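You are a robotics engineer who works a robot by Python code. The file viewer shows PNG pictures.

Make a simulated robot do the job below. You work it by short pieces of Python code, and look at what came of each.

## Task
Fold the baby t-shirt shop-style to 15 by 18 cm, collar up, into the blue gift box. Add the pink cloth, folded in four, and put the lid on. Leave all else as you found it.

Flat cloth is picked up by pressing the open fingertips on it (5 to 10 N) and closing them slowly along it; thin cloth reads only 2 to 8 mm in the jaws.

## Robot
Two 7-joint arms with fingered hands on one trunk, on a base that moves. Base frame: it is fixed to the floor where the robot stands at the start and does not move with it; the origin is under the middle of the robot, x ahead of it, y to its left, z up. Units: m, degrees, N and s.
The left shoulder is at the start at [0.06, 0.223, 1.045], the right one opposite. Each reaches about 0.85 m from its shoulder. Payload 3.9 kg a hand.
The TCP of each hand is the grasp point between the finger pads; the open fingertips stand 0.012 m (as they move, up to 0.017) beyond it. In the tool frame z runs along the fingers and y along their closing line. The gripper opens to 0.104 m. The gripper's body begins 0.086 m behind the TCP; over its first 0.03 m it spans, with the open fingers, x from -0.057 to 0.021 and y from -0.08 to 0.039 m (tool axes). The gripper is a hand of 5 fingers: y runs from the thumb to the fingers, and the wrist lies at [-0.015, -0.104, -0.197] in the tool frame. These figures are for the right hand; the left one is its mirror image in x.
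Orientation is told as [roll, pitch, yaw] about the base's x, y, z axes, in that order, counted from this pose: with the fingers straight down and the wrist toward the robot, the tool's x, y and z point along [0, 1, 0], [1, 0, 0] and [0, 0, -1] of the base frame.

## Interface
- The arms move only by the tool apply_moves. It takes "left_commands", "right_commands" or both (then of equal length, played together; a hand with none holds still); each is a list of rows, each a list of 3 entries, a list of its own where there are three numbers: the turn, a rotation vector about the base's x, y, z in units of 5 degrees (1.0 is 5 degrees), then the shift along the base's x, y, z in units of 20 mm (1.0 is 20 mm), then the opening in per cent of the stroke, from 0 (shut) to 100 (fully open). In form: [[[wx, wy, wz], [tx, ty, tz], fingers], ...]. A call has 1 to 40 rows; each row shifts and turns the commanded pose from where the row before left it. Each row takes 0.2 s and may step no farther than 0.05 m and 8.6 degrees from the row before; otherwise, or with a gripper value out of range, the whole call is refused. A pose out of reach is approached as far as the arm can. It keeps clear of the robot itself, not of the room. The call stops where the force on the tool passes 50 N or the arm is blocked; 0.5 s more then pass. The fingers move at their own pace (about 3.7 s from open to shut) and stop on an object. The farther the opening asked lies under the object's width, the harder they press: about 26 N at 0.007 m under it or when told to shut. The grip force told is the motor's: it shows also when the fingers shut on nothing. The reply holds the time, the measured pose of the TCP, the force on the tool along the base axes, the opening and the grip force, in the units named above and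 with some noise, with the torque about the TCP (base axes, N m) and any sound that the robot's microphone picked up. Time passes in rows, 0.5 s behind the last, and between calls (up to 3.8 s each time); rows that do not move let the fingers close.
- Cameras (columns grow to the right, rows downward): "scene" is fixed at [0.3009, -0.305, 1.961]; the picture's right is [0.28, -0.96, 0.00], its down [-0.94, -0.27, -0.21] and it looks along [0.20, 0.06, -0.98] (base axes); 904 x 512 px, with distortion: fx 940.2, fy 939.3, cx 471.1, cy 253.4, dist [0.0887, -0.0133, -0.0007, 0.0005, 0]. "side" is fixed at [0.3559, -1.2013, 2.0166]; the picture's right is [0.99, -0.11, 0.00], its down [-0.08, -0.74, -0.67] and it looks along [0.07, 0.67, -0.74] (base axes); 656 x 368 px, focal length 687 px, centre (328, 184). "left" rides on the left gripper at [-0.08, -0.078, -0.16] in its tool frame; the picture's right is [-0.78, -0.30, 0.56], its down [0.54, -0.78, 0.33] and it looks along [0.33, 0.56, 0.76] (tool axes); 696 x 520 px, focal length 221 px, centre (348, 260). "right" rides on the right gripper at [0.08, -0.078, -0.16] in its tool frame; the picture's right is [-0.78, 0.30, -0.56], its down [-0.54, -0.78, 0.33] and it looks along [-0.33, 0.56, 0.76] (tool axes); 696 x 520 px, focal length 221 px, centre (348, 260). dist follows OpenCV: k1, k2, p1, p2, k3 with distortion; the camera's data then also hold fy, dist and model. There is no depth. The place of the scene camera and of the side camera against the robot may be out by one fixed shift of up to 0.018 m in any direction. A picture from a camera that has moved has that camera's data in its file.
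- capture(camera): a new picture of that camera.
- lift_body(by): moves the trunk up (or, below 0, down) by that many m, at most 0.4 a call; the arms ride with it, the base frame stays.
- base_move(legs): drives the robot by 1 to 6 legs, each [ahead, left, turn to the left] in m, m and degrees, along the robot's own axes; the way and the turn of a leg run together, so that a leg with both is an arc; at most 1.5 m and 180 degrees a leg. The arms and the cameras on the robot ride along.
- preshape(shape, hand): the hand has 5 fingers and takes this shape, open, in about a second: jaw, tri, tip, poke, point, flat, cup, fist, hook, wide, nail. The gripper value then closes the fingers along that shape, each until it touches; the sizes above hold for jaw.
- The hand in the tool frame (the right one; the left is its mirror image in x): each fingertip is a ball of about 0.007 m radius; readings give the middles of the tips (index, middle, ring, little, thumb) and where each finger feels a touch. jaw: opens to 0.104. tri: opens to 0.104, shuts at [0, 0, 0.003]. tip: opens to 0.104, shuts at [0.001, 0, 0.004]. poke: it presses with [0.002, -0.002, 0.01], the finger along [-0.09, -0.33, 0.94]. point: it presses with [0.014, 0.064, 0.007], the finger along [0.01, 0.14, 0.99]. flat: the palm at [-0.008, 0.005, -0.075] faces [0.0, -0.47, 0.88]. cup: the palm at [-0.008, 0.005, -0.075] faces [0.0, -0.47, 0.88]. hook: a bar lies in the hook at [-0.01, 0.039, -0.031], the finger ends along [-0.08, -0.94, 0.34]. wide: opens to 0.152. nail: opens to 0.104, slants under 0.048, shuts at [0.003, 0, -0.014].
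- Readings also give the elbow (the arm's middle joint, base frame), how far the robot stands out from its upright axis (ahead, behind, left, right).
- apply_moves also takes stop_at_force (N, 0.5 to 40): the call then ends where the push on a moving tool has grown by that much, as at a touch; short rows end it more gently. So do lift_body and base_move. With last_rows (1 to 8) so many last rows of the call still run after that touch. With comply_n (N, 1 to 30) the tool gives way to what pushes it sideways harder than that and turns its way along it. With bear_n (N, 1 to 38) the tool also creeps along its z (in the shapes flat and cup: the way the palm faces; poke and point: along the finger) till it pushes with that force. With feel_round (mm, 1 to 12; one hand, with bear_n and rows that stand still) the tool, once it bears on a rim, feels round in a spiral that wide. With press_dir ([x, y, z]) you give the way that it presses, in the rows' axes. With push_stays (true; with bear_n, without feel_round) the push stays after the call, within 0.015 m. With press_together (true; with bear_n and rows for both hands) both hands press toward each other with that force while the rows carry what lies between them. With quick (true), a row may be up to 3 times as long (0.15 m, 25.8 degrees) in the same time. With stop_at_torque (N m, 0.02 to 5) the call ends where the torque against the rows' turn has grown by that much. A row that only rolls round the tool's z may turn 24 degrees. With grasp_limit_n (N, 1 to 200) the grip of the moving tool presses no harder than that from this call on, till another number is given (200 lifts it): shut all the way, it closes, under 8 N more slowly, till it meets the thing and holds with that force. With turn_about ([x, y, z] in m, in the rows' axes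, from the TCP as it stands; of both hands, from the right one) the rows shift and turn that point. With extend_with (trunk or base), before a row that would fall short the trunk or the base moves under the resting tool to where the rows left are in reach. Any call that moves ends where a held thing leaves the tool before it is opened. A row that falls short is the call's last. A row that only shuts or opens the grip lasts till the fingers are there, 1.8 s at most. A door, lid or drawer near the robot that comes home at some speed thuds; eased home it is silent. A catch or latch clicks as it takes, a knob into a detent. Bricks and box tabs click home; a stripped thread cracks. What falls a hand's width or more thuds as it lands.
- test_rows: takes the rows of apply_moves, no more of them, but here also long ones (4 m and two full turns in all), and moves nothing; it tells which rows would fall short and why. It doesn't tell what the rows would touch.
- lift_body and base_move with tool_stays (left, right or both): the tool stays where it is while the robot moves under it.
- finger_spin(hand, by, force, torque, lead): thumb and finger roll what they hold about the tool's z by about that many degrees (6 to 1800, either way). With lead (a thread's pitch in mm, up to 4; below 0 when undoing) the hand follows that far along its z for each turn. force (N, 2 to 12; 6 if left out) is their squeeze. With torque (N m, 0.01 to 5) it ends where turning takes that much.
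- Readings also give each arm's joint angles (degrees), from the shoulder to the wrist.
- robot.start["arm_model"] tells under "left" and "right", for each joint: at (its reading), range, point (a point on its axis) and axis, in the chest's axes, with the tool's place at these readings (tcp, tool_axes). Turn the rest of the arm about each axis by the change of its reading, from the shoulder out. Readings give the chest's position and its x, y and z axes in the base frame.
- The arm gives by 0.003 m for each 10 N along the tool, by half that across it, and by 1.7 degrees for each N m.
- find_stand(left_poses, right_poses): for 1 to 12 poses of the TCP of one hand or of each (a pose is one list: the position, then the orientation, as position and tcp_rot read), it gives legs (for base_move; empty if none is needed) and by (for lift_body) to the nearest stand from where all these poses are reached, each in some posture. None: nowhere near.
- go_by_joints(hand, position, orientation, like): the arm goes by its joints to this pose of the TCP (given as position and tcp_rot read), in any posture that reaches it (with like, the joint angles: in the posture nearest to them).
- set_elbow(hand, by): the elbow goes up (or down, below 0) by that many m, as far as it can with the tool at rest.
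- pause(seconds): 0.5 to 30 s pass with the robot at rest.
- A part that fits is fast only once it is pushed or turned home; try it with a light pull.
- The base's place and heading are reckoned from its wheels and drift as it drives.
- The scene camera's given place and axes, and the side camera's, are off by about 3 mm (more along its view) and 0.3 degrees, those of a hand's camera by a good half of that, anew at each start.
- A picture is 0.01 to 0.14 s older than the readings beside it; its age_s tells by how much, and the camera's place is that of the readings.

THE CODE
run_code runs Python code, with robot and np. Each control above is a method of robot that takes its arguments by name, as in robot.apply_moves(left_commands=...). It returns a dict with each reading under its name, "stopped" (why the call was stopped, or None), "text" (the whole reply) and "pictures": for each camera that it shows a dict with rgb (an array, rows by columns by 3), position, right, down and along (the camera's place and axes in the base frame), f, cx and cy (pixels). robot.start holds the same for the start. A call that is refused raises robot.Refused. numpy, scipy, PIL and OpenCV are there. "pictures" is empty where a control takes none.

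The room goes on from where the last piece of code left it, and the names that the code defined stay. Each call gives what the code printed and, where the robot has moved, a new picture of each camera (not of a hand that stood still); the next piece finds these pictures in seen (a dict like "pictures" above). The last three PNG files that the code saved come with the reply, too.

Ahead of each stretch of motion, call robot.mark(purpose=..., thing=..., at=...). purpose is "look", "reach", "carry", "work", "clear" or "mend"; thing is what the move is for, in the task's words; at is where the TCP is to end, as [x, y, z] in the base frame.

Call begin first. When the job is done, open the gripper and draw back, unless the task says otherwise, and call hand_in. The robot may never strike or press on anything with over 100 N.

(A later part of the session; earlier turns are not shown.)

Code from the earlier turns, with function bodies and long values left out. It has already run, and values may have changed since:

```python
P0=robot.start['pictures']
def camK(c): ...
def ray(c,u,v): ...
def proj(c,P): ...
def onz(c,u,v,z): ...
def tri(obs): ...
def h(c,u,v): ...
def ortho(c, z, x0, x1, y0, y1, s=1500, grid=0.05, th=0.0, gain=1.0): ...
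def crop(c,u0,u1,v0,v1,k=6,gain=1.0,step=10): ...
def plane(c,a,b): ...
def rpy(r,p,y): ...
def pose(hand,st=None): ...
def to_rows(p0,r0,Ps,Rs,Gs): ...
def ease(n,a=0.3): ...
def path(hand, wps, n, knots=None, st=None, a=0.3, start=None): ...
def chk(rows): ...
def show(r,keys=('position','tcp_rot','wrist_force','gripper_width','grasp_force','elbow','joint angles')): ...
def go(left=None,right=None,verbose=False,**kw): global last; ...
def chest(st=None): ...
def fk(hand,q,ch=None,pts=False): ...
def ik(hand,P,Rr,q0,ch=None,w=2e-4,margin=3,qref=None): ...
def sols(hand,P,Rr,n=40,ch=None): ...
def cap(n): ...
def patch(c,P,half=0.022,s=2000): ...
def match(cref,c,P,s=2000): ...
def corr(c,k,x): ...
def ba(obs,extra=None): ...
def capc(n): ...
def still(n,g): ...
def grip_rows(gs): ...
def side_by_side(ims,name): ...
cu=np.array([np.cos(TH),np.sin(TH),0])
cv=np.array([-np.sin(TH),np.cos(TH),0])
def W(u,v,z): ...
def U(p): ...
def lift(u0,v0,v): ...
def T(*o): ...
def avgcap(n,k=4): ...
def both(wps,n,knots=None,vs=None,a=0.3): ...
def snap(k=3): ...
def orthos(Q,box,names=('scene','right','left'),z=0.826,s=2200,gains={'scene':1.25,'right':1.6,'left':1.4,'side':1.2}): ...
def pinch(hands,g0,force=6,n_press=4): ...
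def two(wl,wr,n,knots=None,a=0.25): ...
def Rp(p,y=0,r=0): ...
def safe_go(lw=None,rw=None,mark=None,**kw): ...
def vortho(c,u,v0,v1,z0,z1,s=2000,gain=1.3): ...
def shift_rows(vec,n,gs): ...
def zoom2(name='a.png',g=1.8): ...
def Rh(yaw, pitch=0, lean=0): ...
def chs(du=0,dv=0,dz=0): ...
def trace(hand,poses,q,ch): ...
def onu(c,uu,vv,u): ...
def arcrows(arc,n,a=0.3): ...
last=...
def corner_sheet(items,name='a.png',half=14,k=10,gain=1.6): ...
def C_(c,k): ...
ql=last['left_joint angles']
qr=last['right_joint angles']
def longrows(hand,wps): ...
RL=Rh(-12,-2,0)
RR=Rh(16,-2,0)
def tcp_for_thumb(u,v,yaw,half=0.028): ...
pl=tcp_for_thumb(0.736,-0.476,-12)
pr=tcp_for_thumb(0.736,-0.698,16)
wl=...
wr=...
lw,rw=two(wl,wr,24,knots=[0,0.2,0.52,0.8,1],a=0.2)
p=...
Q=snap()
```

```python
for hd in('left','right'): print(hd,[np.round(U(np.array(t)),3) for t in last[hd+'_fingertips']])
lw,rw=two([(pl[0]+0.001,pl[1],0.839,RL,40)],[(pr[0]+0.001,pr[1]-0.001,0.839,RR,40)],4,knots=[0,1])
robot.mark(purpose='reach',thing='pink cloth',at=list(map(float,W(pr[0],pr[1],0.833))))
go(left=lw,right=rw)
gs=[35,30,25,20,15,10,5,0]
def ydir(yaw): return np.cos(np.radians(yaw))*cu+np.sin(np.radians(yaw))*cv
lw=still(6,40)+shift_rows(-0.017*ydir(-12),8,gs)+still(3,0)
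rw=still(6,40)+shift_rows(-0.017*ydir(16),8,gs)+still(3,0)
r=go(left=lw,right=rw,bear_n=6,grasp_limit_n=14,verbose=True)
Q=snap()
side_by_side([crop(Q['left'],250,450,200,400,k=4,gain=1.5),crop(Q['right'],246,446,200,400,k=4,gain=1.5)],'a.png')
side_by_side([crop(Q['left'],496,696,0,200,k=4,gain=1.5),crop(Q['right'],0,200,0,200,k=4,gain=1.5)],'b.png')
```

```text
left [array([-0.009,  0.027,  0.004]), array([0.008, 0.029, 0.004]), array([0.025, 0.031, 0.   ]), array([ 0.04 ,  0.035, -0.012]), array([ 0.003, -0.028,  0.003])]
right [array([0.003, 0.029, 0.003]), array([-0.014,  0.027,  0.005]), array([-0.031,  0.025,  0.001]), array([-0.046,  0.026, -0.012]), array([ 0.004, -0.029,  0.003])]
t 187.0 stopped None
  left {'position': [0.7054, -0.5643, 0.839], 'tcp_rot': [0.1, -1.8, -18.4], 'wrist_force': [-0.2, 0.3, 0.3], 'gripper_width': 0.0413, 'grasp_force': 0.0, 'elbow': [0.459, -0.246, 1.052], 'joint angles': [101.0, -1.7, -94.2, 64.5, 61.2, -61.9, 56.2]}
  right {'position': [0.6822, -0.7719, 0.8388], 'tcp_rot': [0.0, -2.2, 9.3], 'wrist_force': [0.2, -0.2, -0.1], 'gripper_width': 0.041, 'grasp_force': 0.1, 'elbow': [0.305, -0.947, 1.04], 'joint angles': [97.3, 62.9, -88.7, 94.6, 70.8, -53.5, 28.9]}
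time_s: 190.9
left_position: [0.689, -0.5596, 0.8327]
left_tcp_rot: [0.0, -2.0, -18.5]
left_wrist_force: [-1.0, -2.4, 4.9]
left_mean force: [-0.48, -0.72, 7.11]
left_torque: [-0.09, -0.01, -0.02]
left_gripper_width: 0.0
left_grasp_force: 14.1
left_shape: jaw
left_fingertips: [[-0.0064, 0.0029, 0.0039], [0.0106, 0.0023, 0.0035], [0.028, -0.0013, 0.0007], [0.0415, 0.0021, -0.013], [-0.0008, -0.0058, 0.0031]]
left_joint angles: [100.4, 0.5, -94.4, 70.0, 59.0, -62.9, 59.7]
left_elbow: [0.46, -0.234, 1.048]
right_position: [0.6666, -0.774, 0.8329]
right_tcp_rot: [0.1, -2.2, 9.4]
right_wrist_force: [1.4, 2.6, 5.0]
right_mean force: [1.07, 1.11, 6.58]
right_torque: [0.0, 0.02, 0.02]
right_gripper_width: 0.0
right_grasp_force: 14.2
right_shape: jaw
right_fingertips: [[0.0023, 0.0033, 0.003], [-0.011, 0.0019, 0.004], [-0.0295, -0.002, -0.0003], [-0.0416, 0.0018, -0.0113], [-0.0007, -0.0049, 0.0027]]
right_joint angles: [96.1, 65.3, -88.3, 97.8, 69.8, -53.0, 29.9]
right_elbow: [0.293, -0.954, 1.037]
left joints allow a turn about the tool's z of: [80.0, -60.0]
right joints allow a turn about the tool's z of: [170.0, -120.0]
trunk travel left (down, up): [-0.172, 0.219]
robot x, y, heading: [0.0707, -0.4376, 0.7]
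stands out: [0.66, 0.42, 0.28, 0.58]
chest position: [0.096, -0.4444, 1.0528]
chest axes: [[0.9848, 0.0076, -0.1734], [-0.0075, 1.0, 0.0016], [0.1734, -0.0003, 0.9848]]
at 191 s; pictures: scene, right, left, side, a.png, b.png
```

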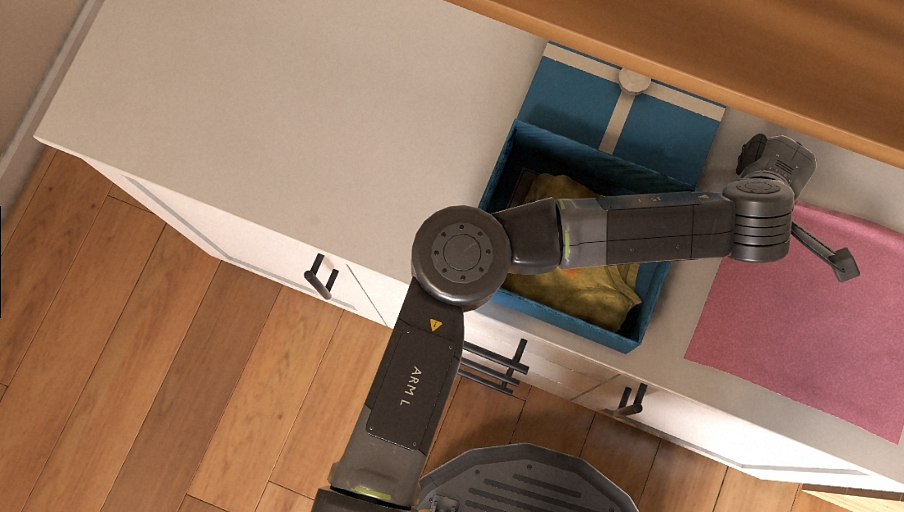

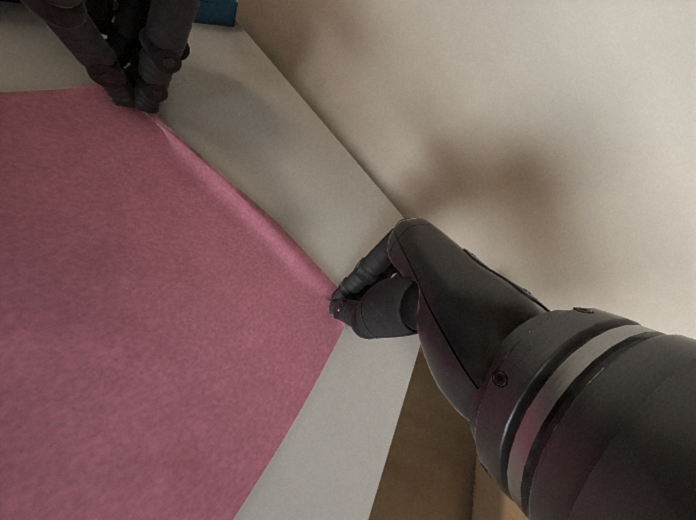

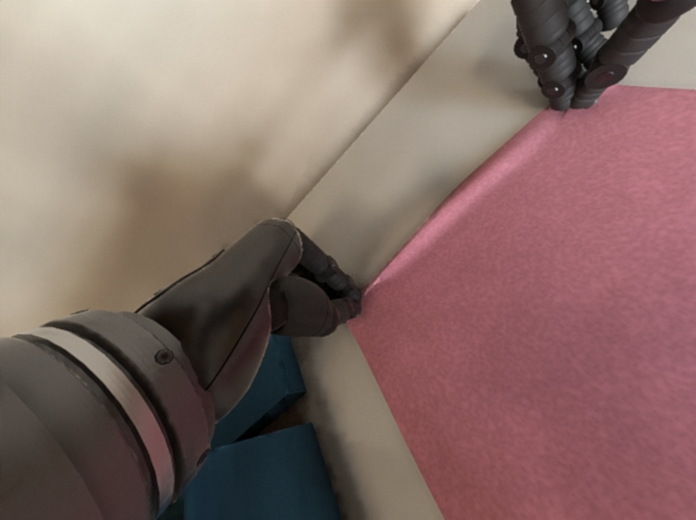

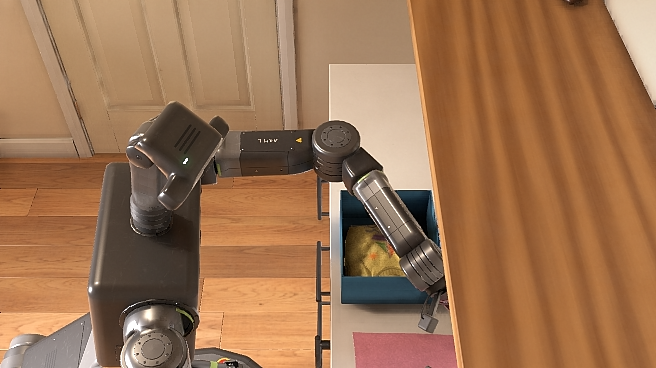

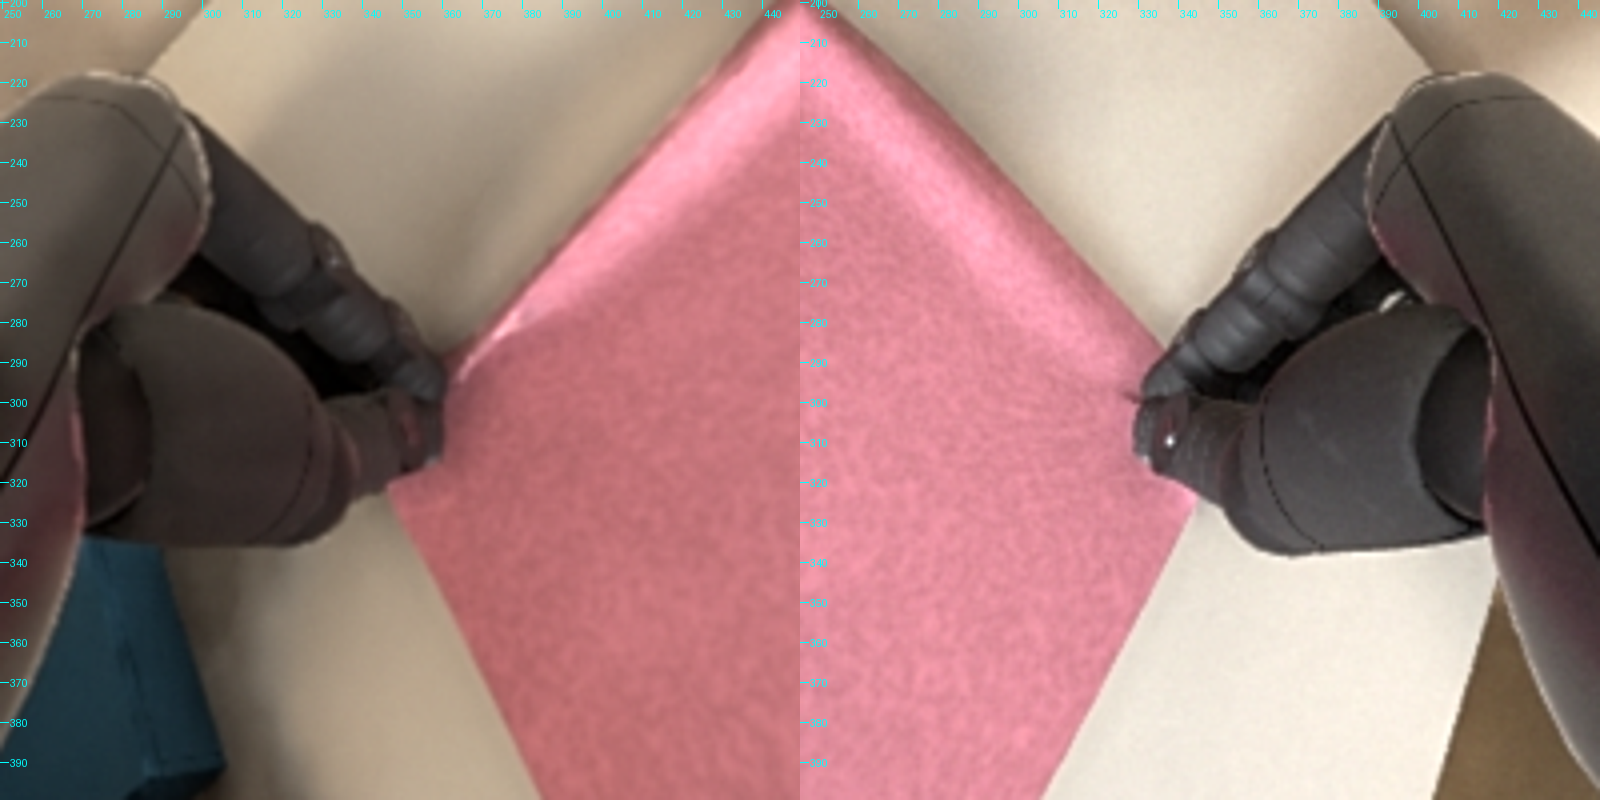

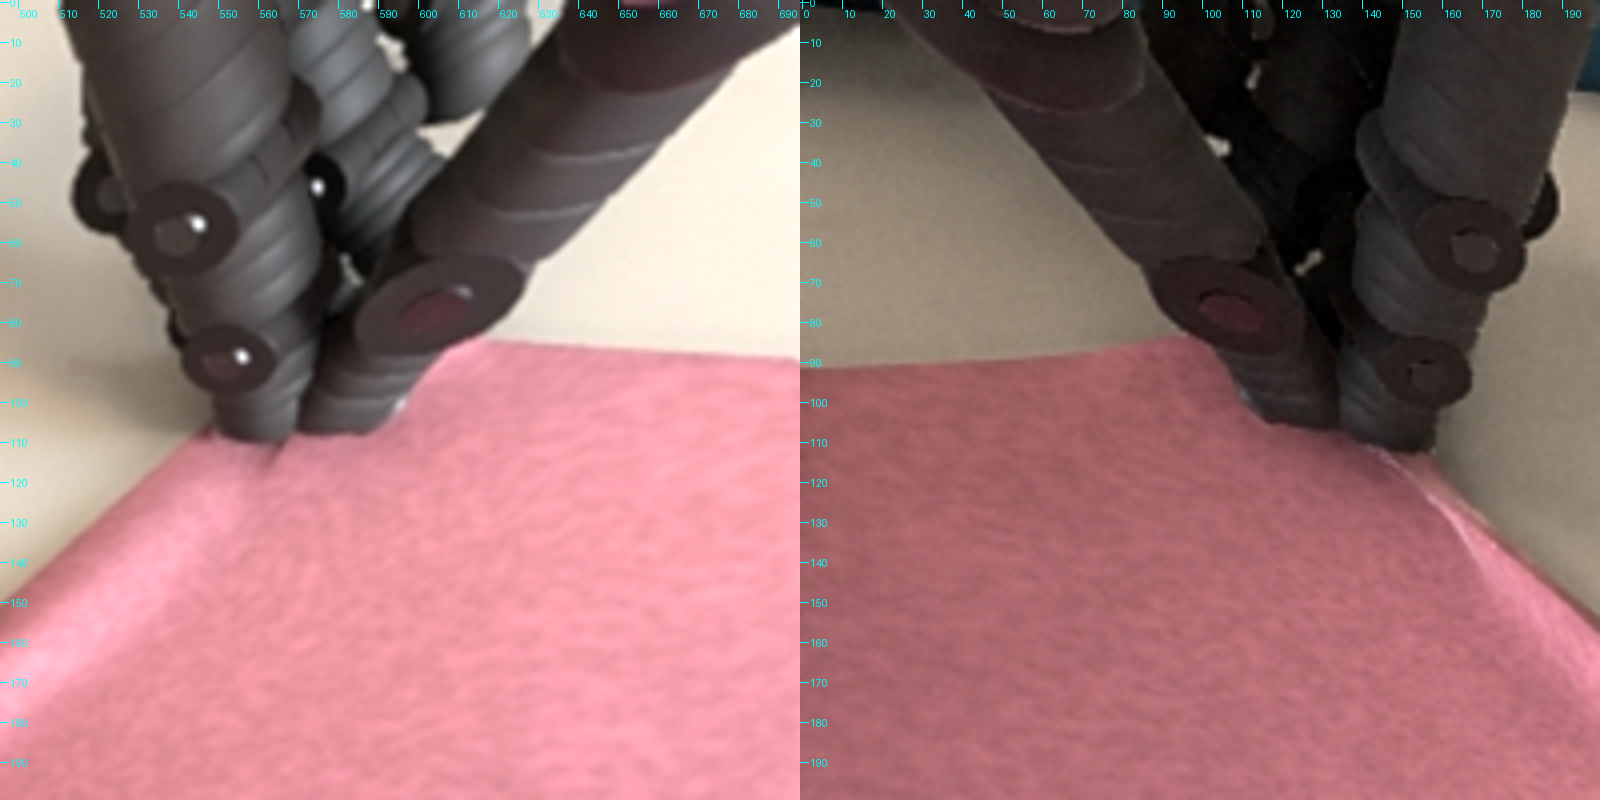

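```python
a=U(last['left_position']);b=U(last['right_position']);print(a,b)
lw,rw=two([(a[0]-0.002,a[1],0.845,RL,0),(a[0]-0.022,a[1],0.873,Rh(-12,-3.5,0),0)],[(b[0]-0.002,b[1],0.845,RR,0),(b[0]-0.022,b[1],0.873,Rh(16,-3.5,0),0)],7)
r=safe_go(lw,rw,('work','pink cloth',W(0.543,b[1],0.843)))
Q=snap()
side_by_side([crop(Q['left'],250,450,200,400,k=4,gain=1.5),crop(Q['right'],246,446,200,400,k=4,gain=1.5)],'a.png')
side_by_side([crop(Q['left'],496,696,0,200,k=4,gain=1.5),crop(Q['right'],0,200,0,200,k=4,gain=1.5)],'b.png')
```

```text
[ 0.7471 -0.4793  0.8327] [ 0.7487 -0.6949  0.8329]
t 192.9 stopped None
  left {'position': [0.6674, -0.5567, 0.8706], 'tcp_rot': [-0.1, -3.6, -18.4], 'wrist_force': [0.3, 0.2, -0.2], 'gripper_width': 0.0, 'grasp_force': 13.8, 'elbow': [0.46, -0.217, 1.067], 'joint angles': [103.7, 3.5, -92.2, 78.7, 58.3, -67.6, 64.0]}
  right {'position': [0.6432, -0.773, 0.8699], 'tcp_rot': [-0.1, -3.4, 9.5], 'wrist_force': [0.2, -0.3, 0.0], 'gripper_width': 0.0, 'grasp_force': 3.2, 'elbow': [0.272, -0.964, 1.046], 'joint angles': [98.9, 69.4, -85.7, 104.7, 70.3, -57.5, 31.5]}
at 193 s; pictures: scene, right, left, side, a.png, b.png
```

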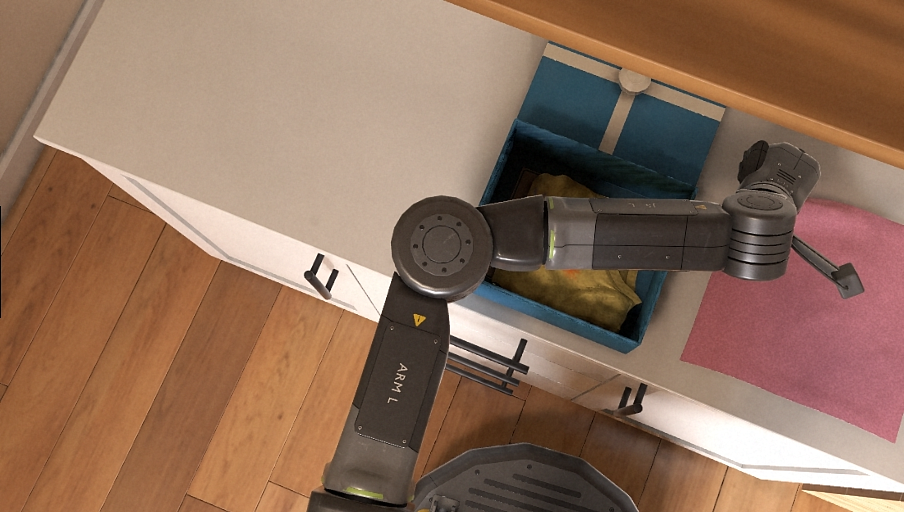

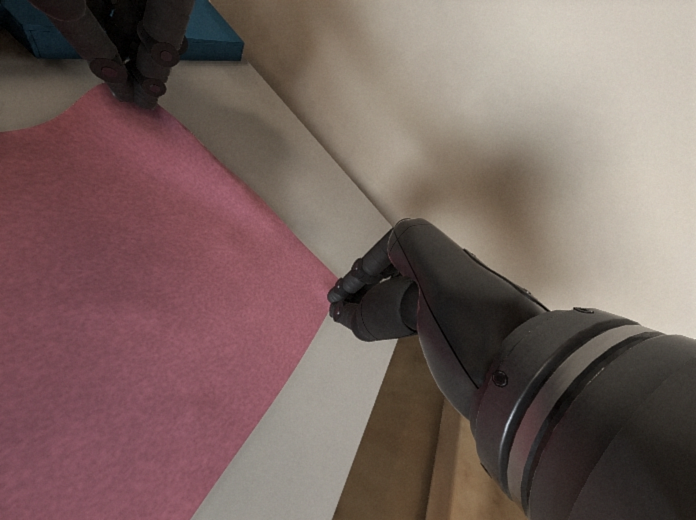

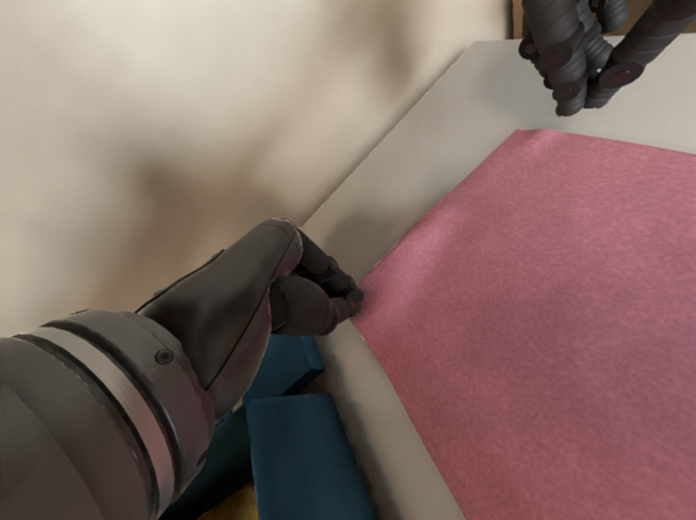

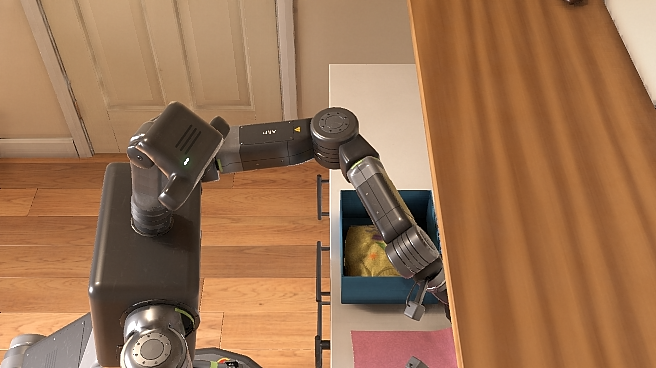

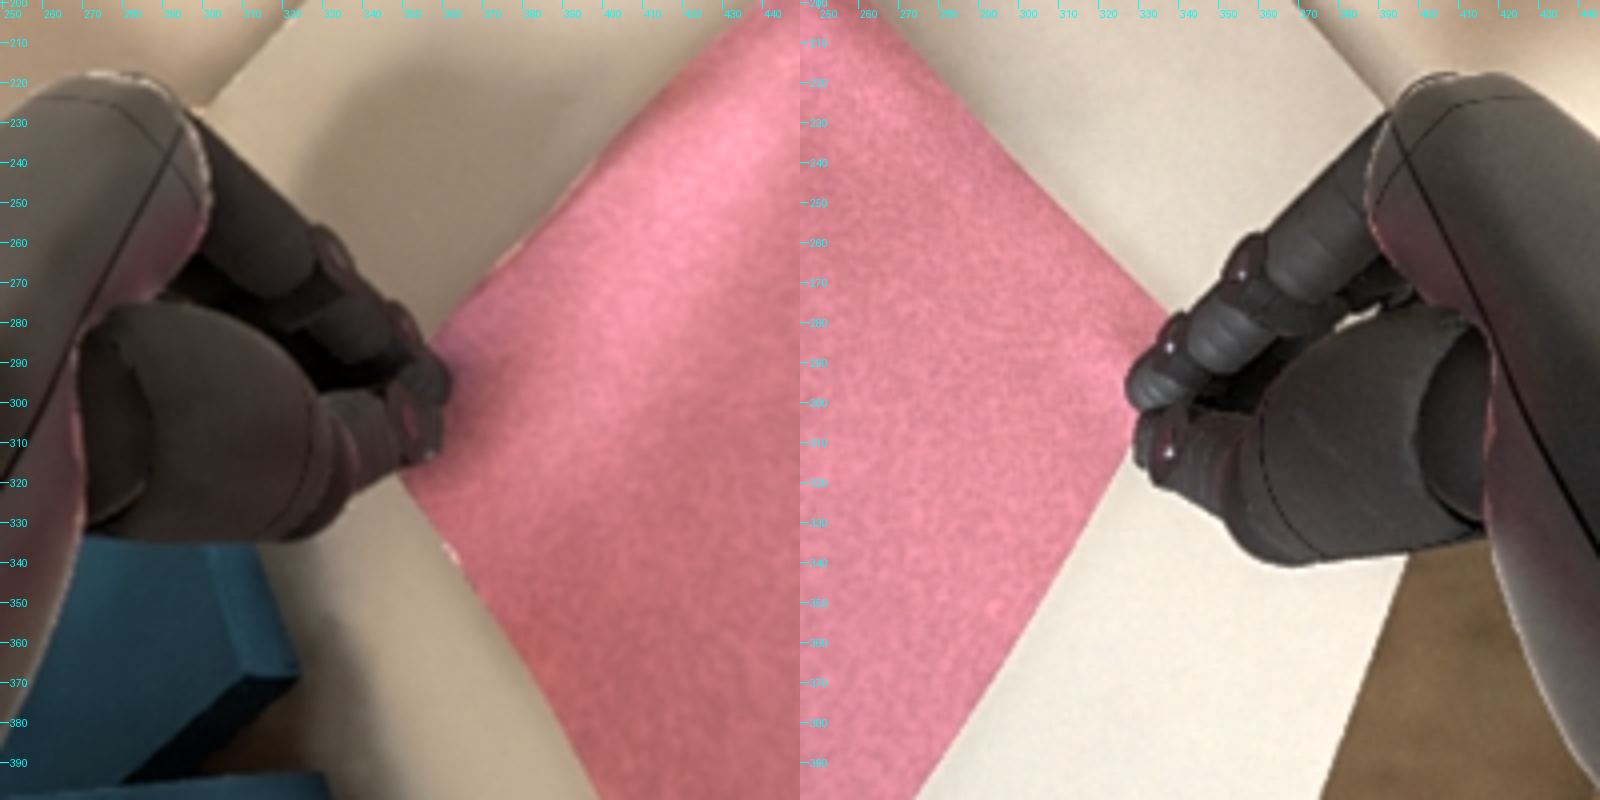

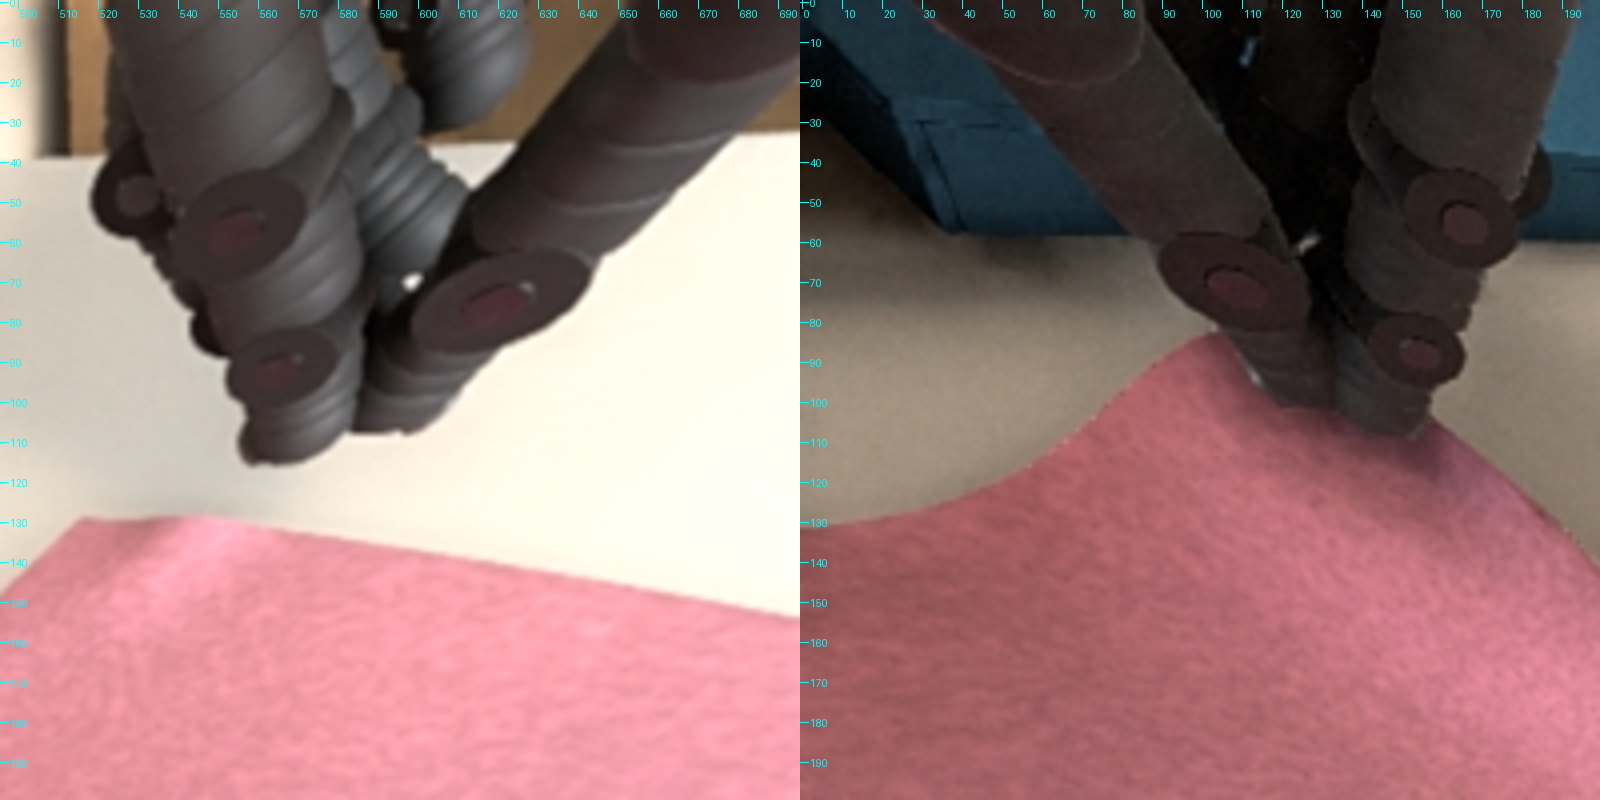

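```python
print(last['left_fingertips'],last['right_fingertips'],last.get('left_touch'),last.get('right_touch'))
orthos(Q,(0.46,0.86,-0.78,-0.38),names=('scene','right','left'),z=0.822,s=2400)
```

```text
[[-0.0058, 0.0031, 0.0035], [0.0109, 0.0019, 0.0041], [0.028, -0.0013, 0.0007], [0.0415, 0.0021, -0.013], [0.0011, -0.0041, 0.0032]] [[0.0059, 0.0023, 0.0042], [-0.0108, 0.0017, 0.0026], [-0.0284, 0.0031, -0.0002], [-0.0423, 0.0057, -0.0127], [-0.001, -0.0072, 0.0031]] None [[0.0096, 0.0108, 0.0113], None, None, None, None]
at 193 s; pictures: o_scene.png, o_right.png, o_left.png
```

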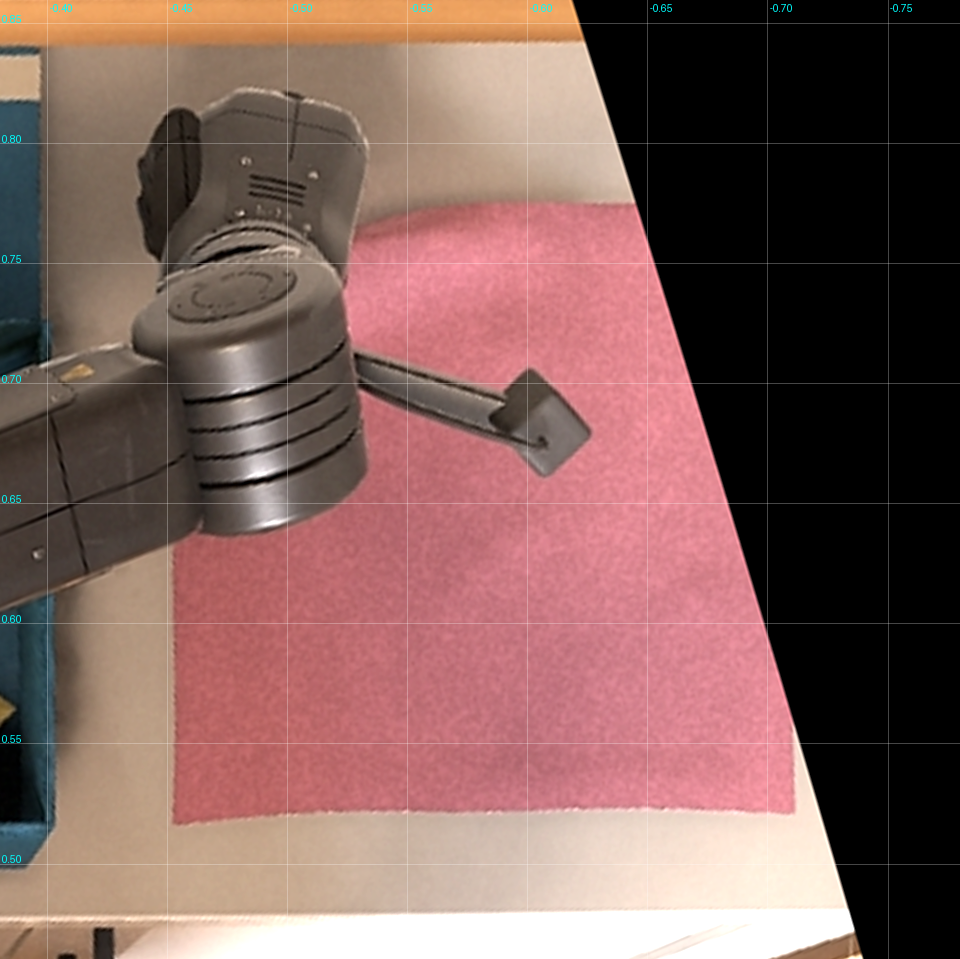

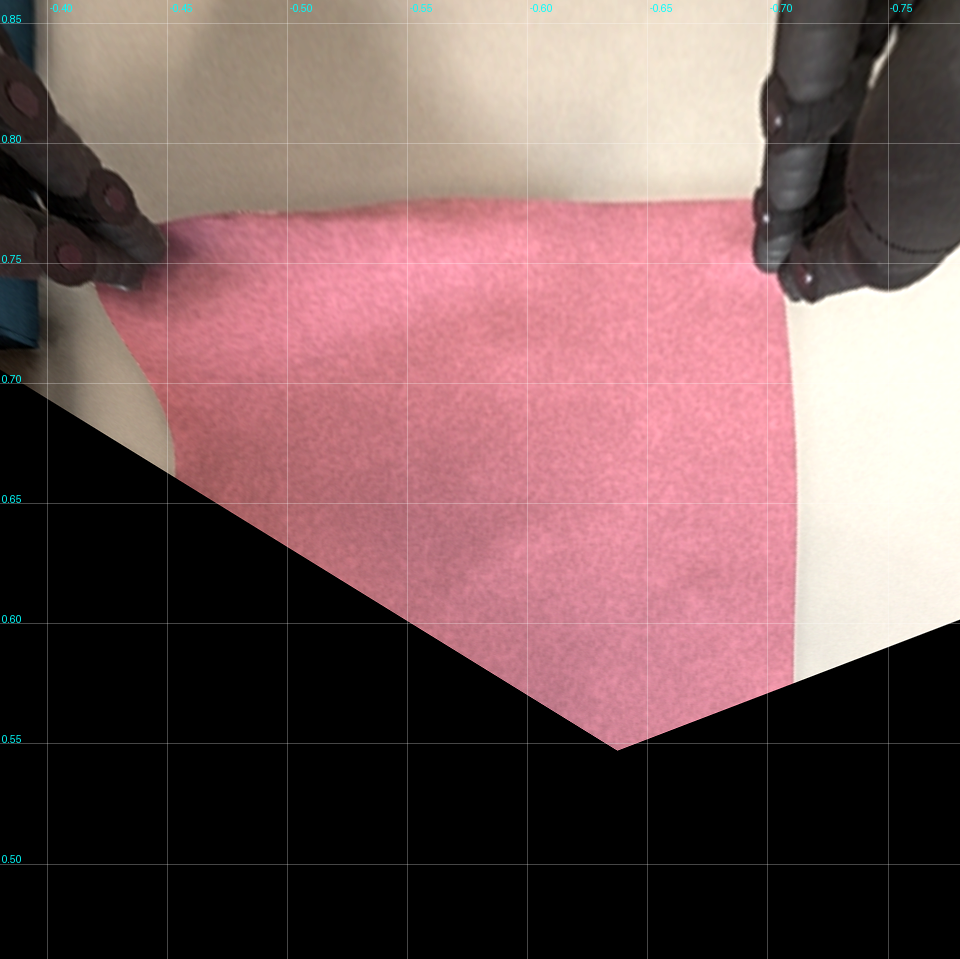

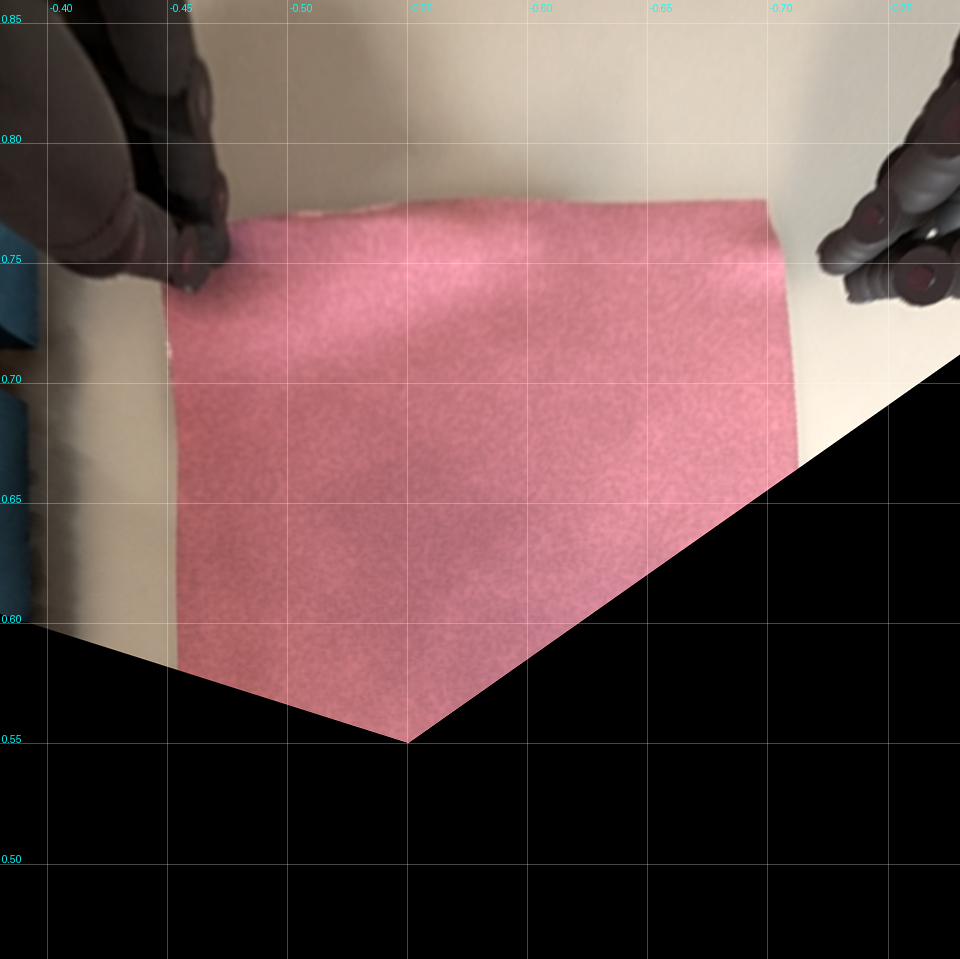

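```python
RR2=Rh(10,0.5,0)
rw=path('right',[(W(0.744,-0.686,0.862),Rh(12,-1,0),35),(W(0.7495,-0.681,0.841),RR2,35)],9,knots=[0,0.62,1],a=0.15)
r=safe_go(None,rw,('mend','pink cloth',W(0.7495,-0.681,0.833)))
print(U(last['right_position']),last['right_fingertips'],last['right_gripper_width'])
gs=[30,25,20,15,10,5,0]
rw=still(6,35)+shift_rows(-0.012*ydir(10),7,gs)+still(3,0)
r=go(right=rw,bear_n=7,grasp_limit_n=14)
print(U(last['right_position']),last['right_fingertips'],r.get('right_touch'))
Q=snap()
side_by_side([crop(Q['left'],496,696,20,220,k=4,gain=1.5),crop(Q['right'],246,446,200,400,k=4,gain=1.5)],'a.png')
```

```text
t 195.2 stopped None
  left {'position': [0.6674, -0.5568, 0.8704], 'tcp_rot': [-0.1, -3.6, -18.4], 'wrist_force': [0.0, 0.0, 0.4], 'gripper_width': 0.0, 'grasp_force': 13.5, 'elbow': [0.46, -0.217, 1.068], 'joint angles': [103.7, 3.5, -92.2, 78.7, 58.3, -67.7, 64.0]}
  right {'position': [0.6695, -0.7606, 0.841], 'tcp_rot': [0.0, 0.6, 3.7], 'wrist_force': [0.0, -0.4, 0.0], 'gripper_width': 0.0348, 'grasp_force': 0.2, 'elbow': [0.31, -0.943, 1.038], 'joint angles': [96.8, 61.7, -86.7, 97.7, 66.9, -60.7, 38.2]}
[ 0.7501 -0.6812  0.841 ] [[0.006, 0.025, 0.0037], [-0.0104, 0.0252, 0.0044], [-0.0278, 0.0261, -0.0003], [-0.0436, 0.0279, -0.0127], [-0.0004, -0.0257, 0.0027]] 0.0348
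t 198.9 stopped None
  left {'position': [0.6679, -0.5561, 0.8705], 'tcp_rot': [-0.1, -3.6, -18.4], 'wrist_force': [0.1, 0.2, 0.3], 'gripper_width': 0.0, 'grasp_force': 14.3, 'elbow': [0.46, -0.217, 1.067], 'joint angles': [103.6, 3.4, -92.2, 78.4, 58.3, -67.6, 63.8]}
  right {'position': [0.6587, -0.7605, 0.8326], 'tcp_rot': [0.0, 0.2, 3.8], 'wrist_force': [-0.1, -0.6, 8.6], 'gripper_width': 0.0, 'grasp_force': 13.9, 'elbow': [0.302, -0.948, 1.035], 'joint angles': [95.3, 63.4, -86.6, 100.4, 65.2, -59.8, 39.8]}
[ 0.7394 -0.6823  0.8326] [[0.0063, 0.007, 0.0042], [-0.0115, 0.004, 0.0042], [-0.0281, -0.0013, 0.0011], [-0.0423, 0.0011, -0.0131], [0.0002, -0.0081, 0.0038]] None
at 199 s; pictures: scene, right, side, a.png
```

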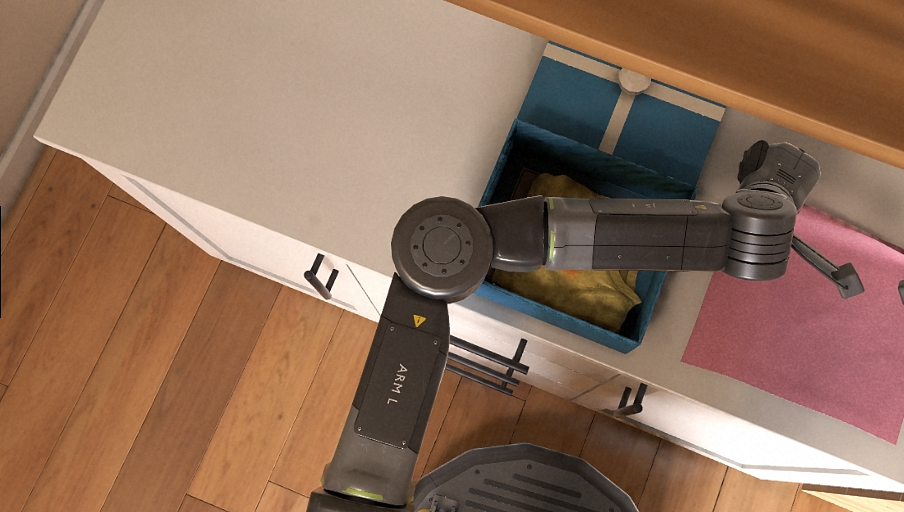

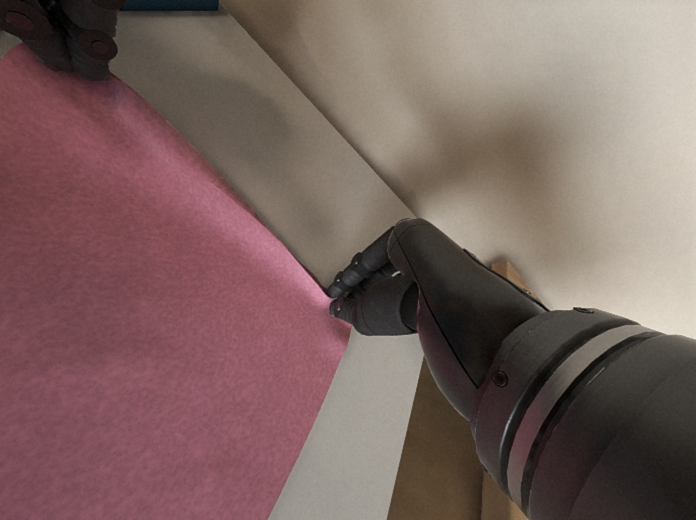

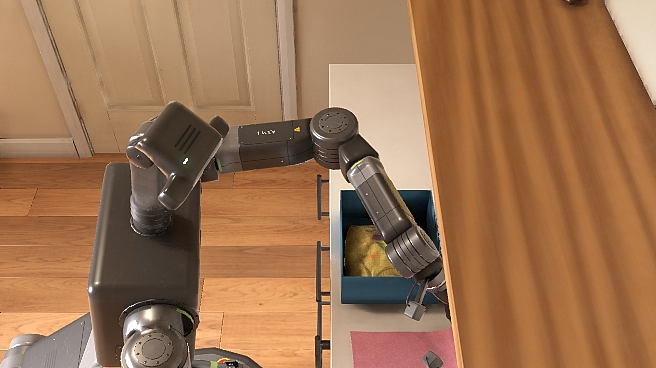

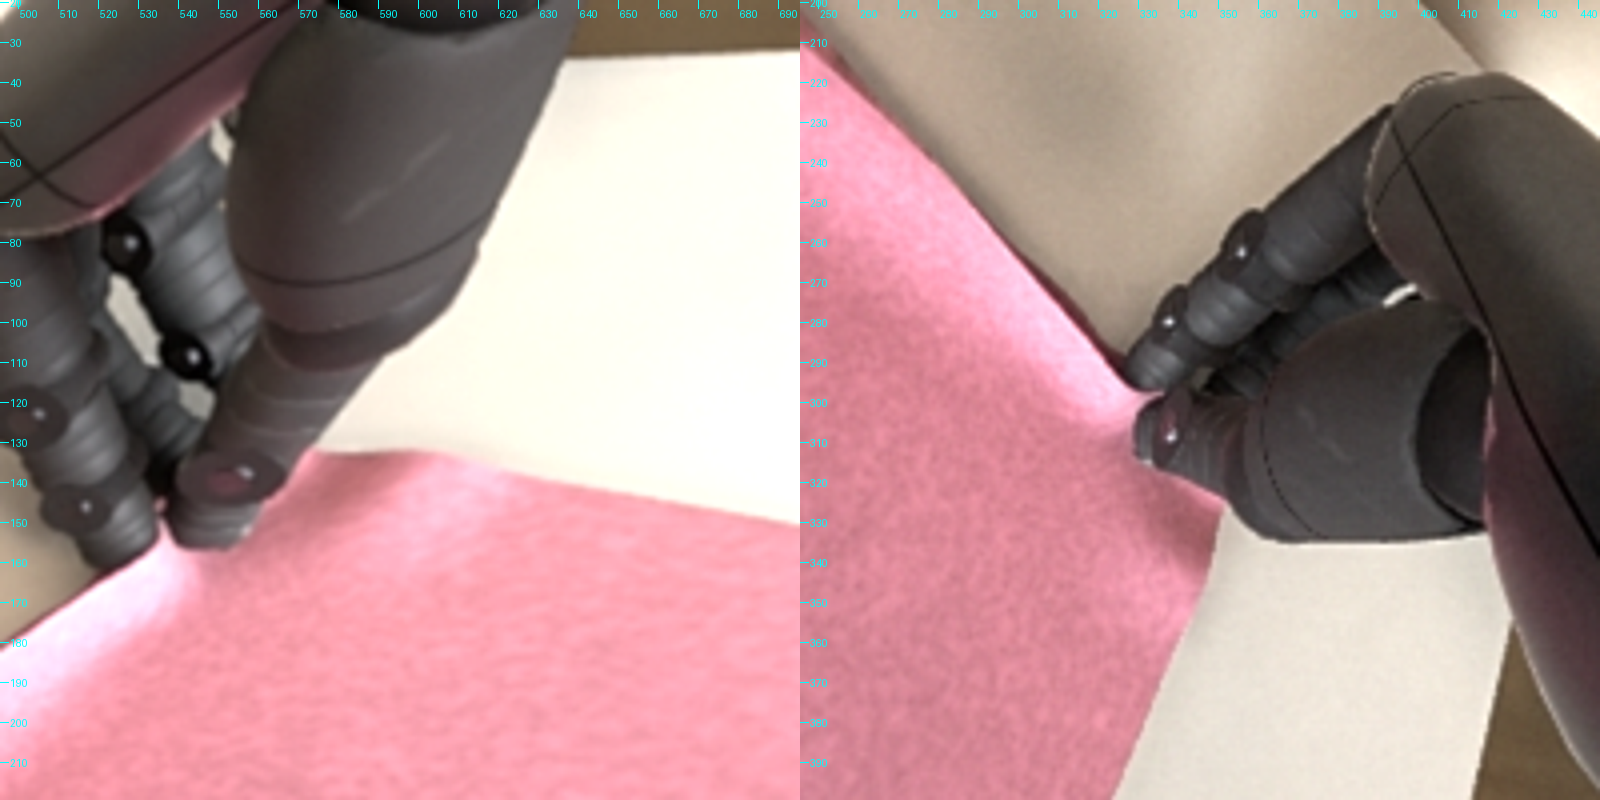

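```python
a=U(last['left_position']);b=U(last['right_position']);print(a,b)
wl=[(a[0]-0.002,a[1],0.873,Rh(-12,-4,0),0),(0.705,-0.478,0.888,Rh(-12,-5,0),0),(0.648,-0.476,0.911,Rh(-12,-8,0),0),(0.61,-0.475,0.895,Rh(-12,-10,0),0)]
wr=[(b[0]-0.003,b[1],0.846,Rh(10,0,0),0),(0.706,-0.683,0.879,Rh(11,-3,0),0),(0.651,-0.684,0.904,Rh(13,-7,0),0),(0.616,-0.685,0.890,Rh(15,-10,0),0)]
lw,rw=two(wl,wr,17,knots=[0,0.12,0.38,0.75,1],a=0.2)
r=safe_go(lw,rw,('work','pink cloth',W(0.566,-0.685,0.843)))
Q=snap()
```

```text
[ 0.7257 -0.4782  0.8705] [ 0.7394 -0.6823  0.8326]
t 203.0 stopped None
  left {'position': [0.5532, -0.5402, 0.895], 'tcp_rot': [-0.1, -9.8, -18.2], 'wrist_force': [-0.1, -0.1, 0.4], 'gripper_width': 0.0, 'grasp_force': 13.7, 'elbow': [0.455, -0.18, 1.091], 'joint angles': [107.9, 10.0, -92.7, 110.0, 50.0, -80.5, 86.7]}
  right {'position': [0.5348, -0.7496, 0.8854], 'tcp_rot': [0.2, -9.3, 8.4], 'wrist_force': [0.3, 0.2, 0.1], 'gripper_width': 0.0, 'grasp_force': 13.8, 'elbow': [0.182, -0.99, 1.046], 'joint angles': [95.7, 85.8, -81.5, 132.4, 60.6, -58.3, 47.1]}
at 203 s; pictures: scene, right, left, side
```

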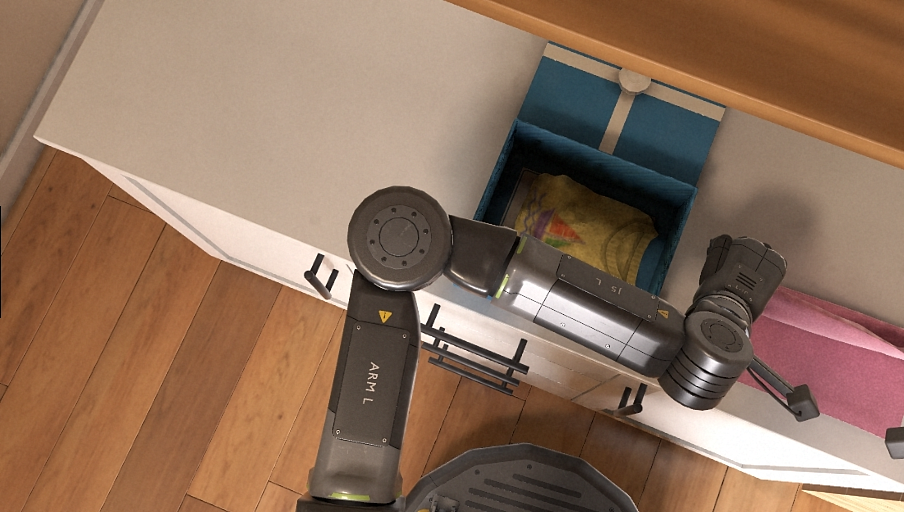

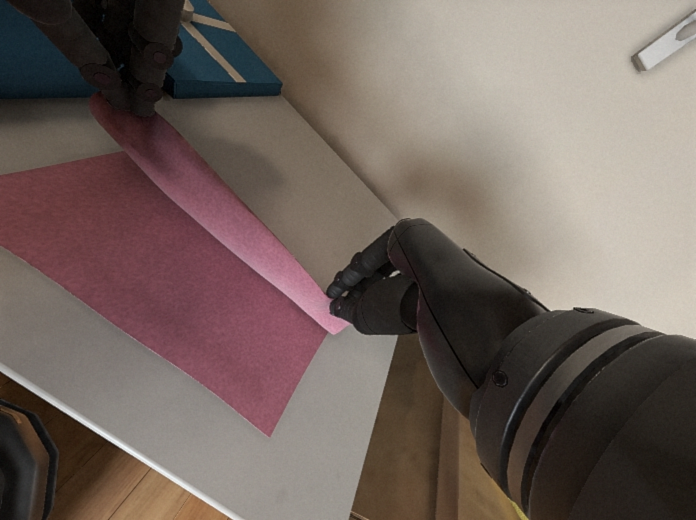

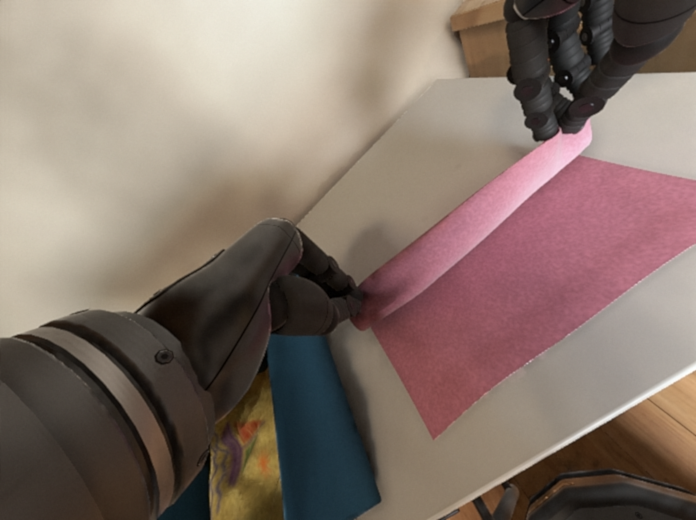

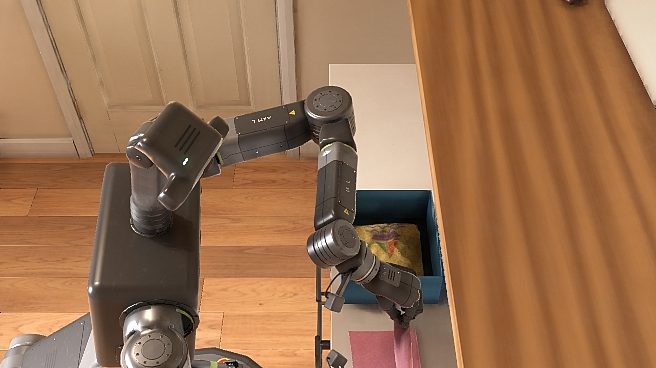

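```python
side_by_side([crop(Q['right'],60,200,60,200,k=6,gain=2.0),crop(Q['left'],490,630,80,220,k=6,gain=1.3)],'a.png')
print(U(onz(Q['left'],433.5,438,0.822)),U(onz(Q['right'],271,436,0.822)))
orthos(Q,(0.46,0.76,-0.78,-0.38),names=('right','left'),z=0.822,s=2600)
```

```text
[ 0.5121 -0.4555  0.822 ] [ 0.5225 -0.7139  0.822 ]
at 203 s; pictures: a.png, o_right.png, o_left.png
```

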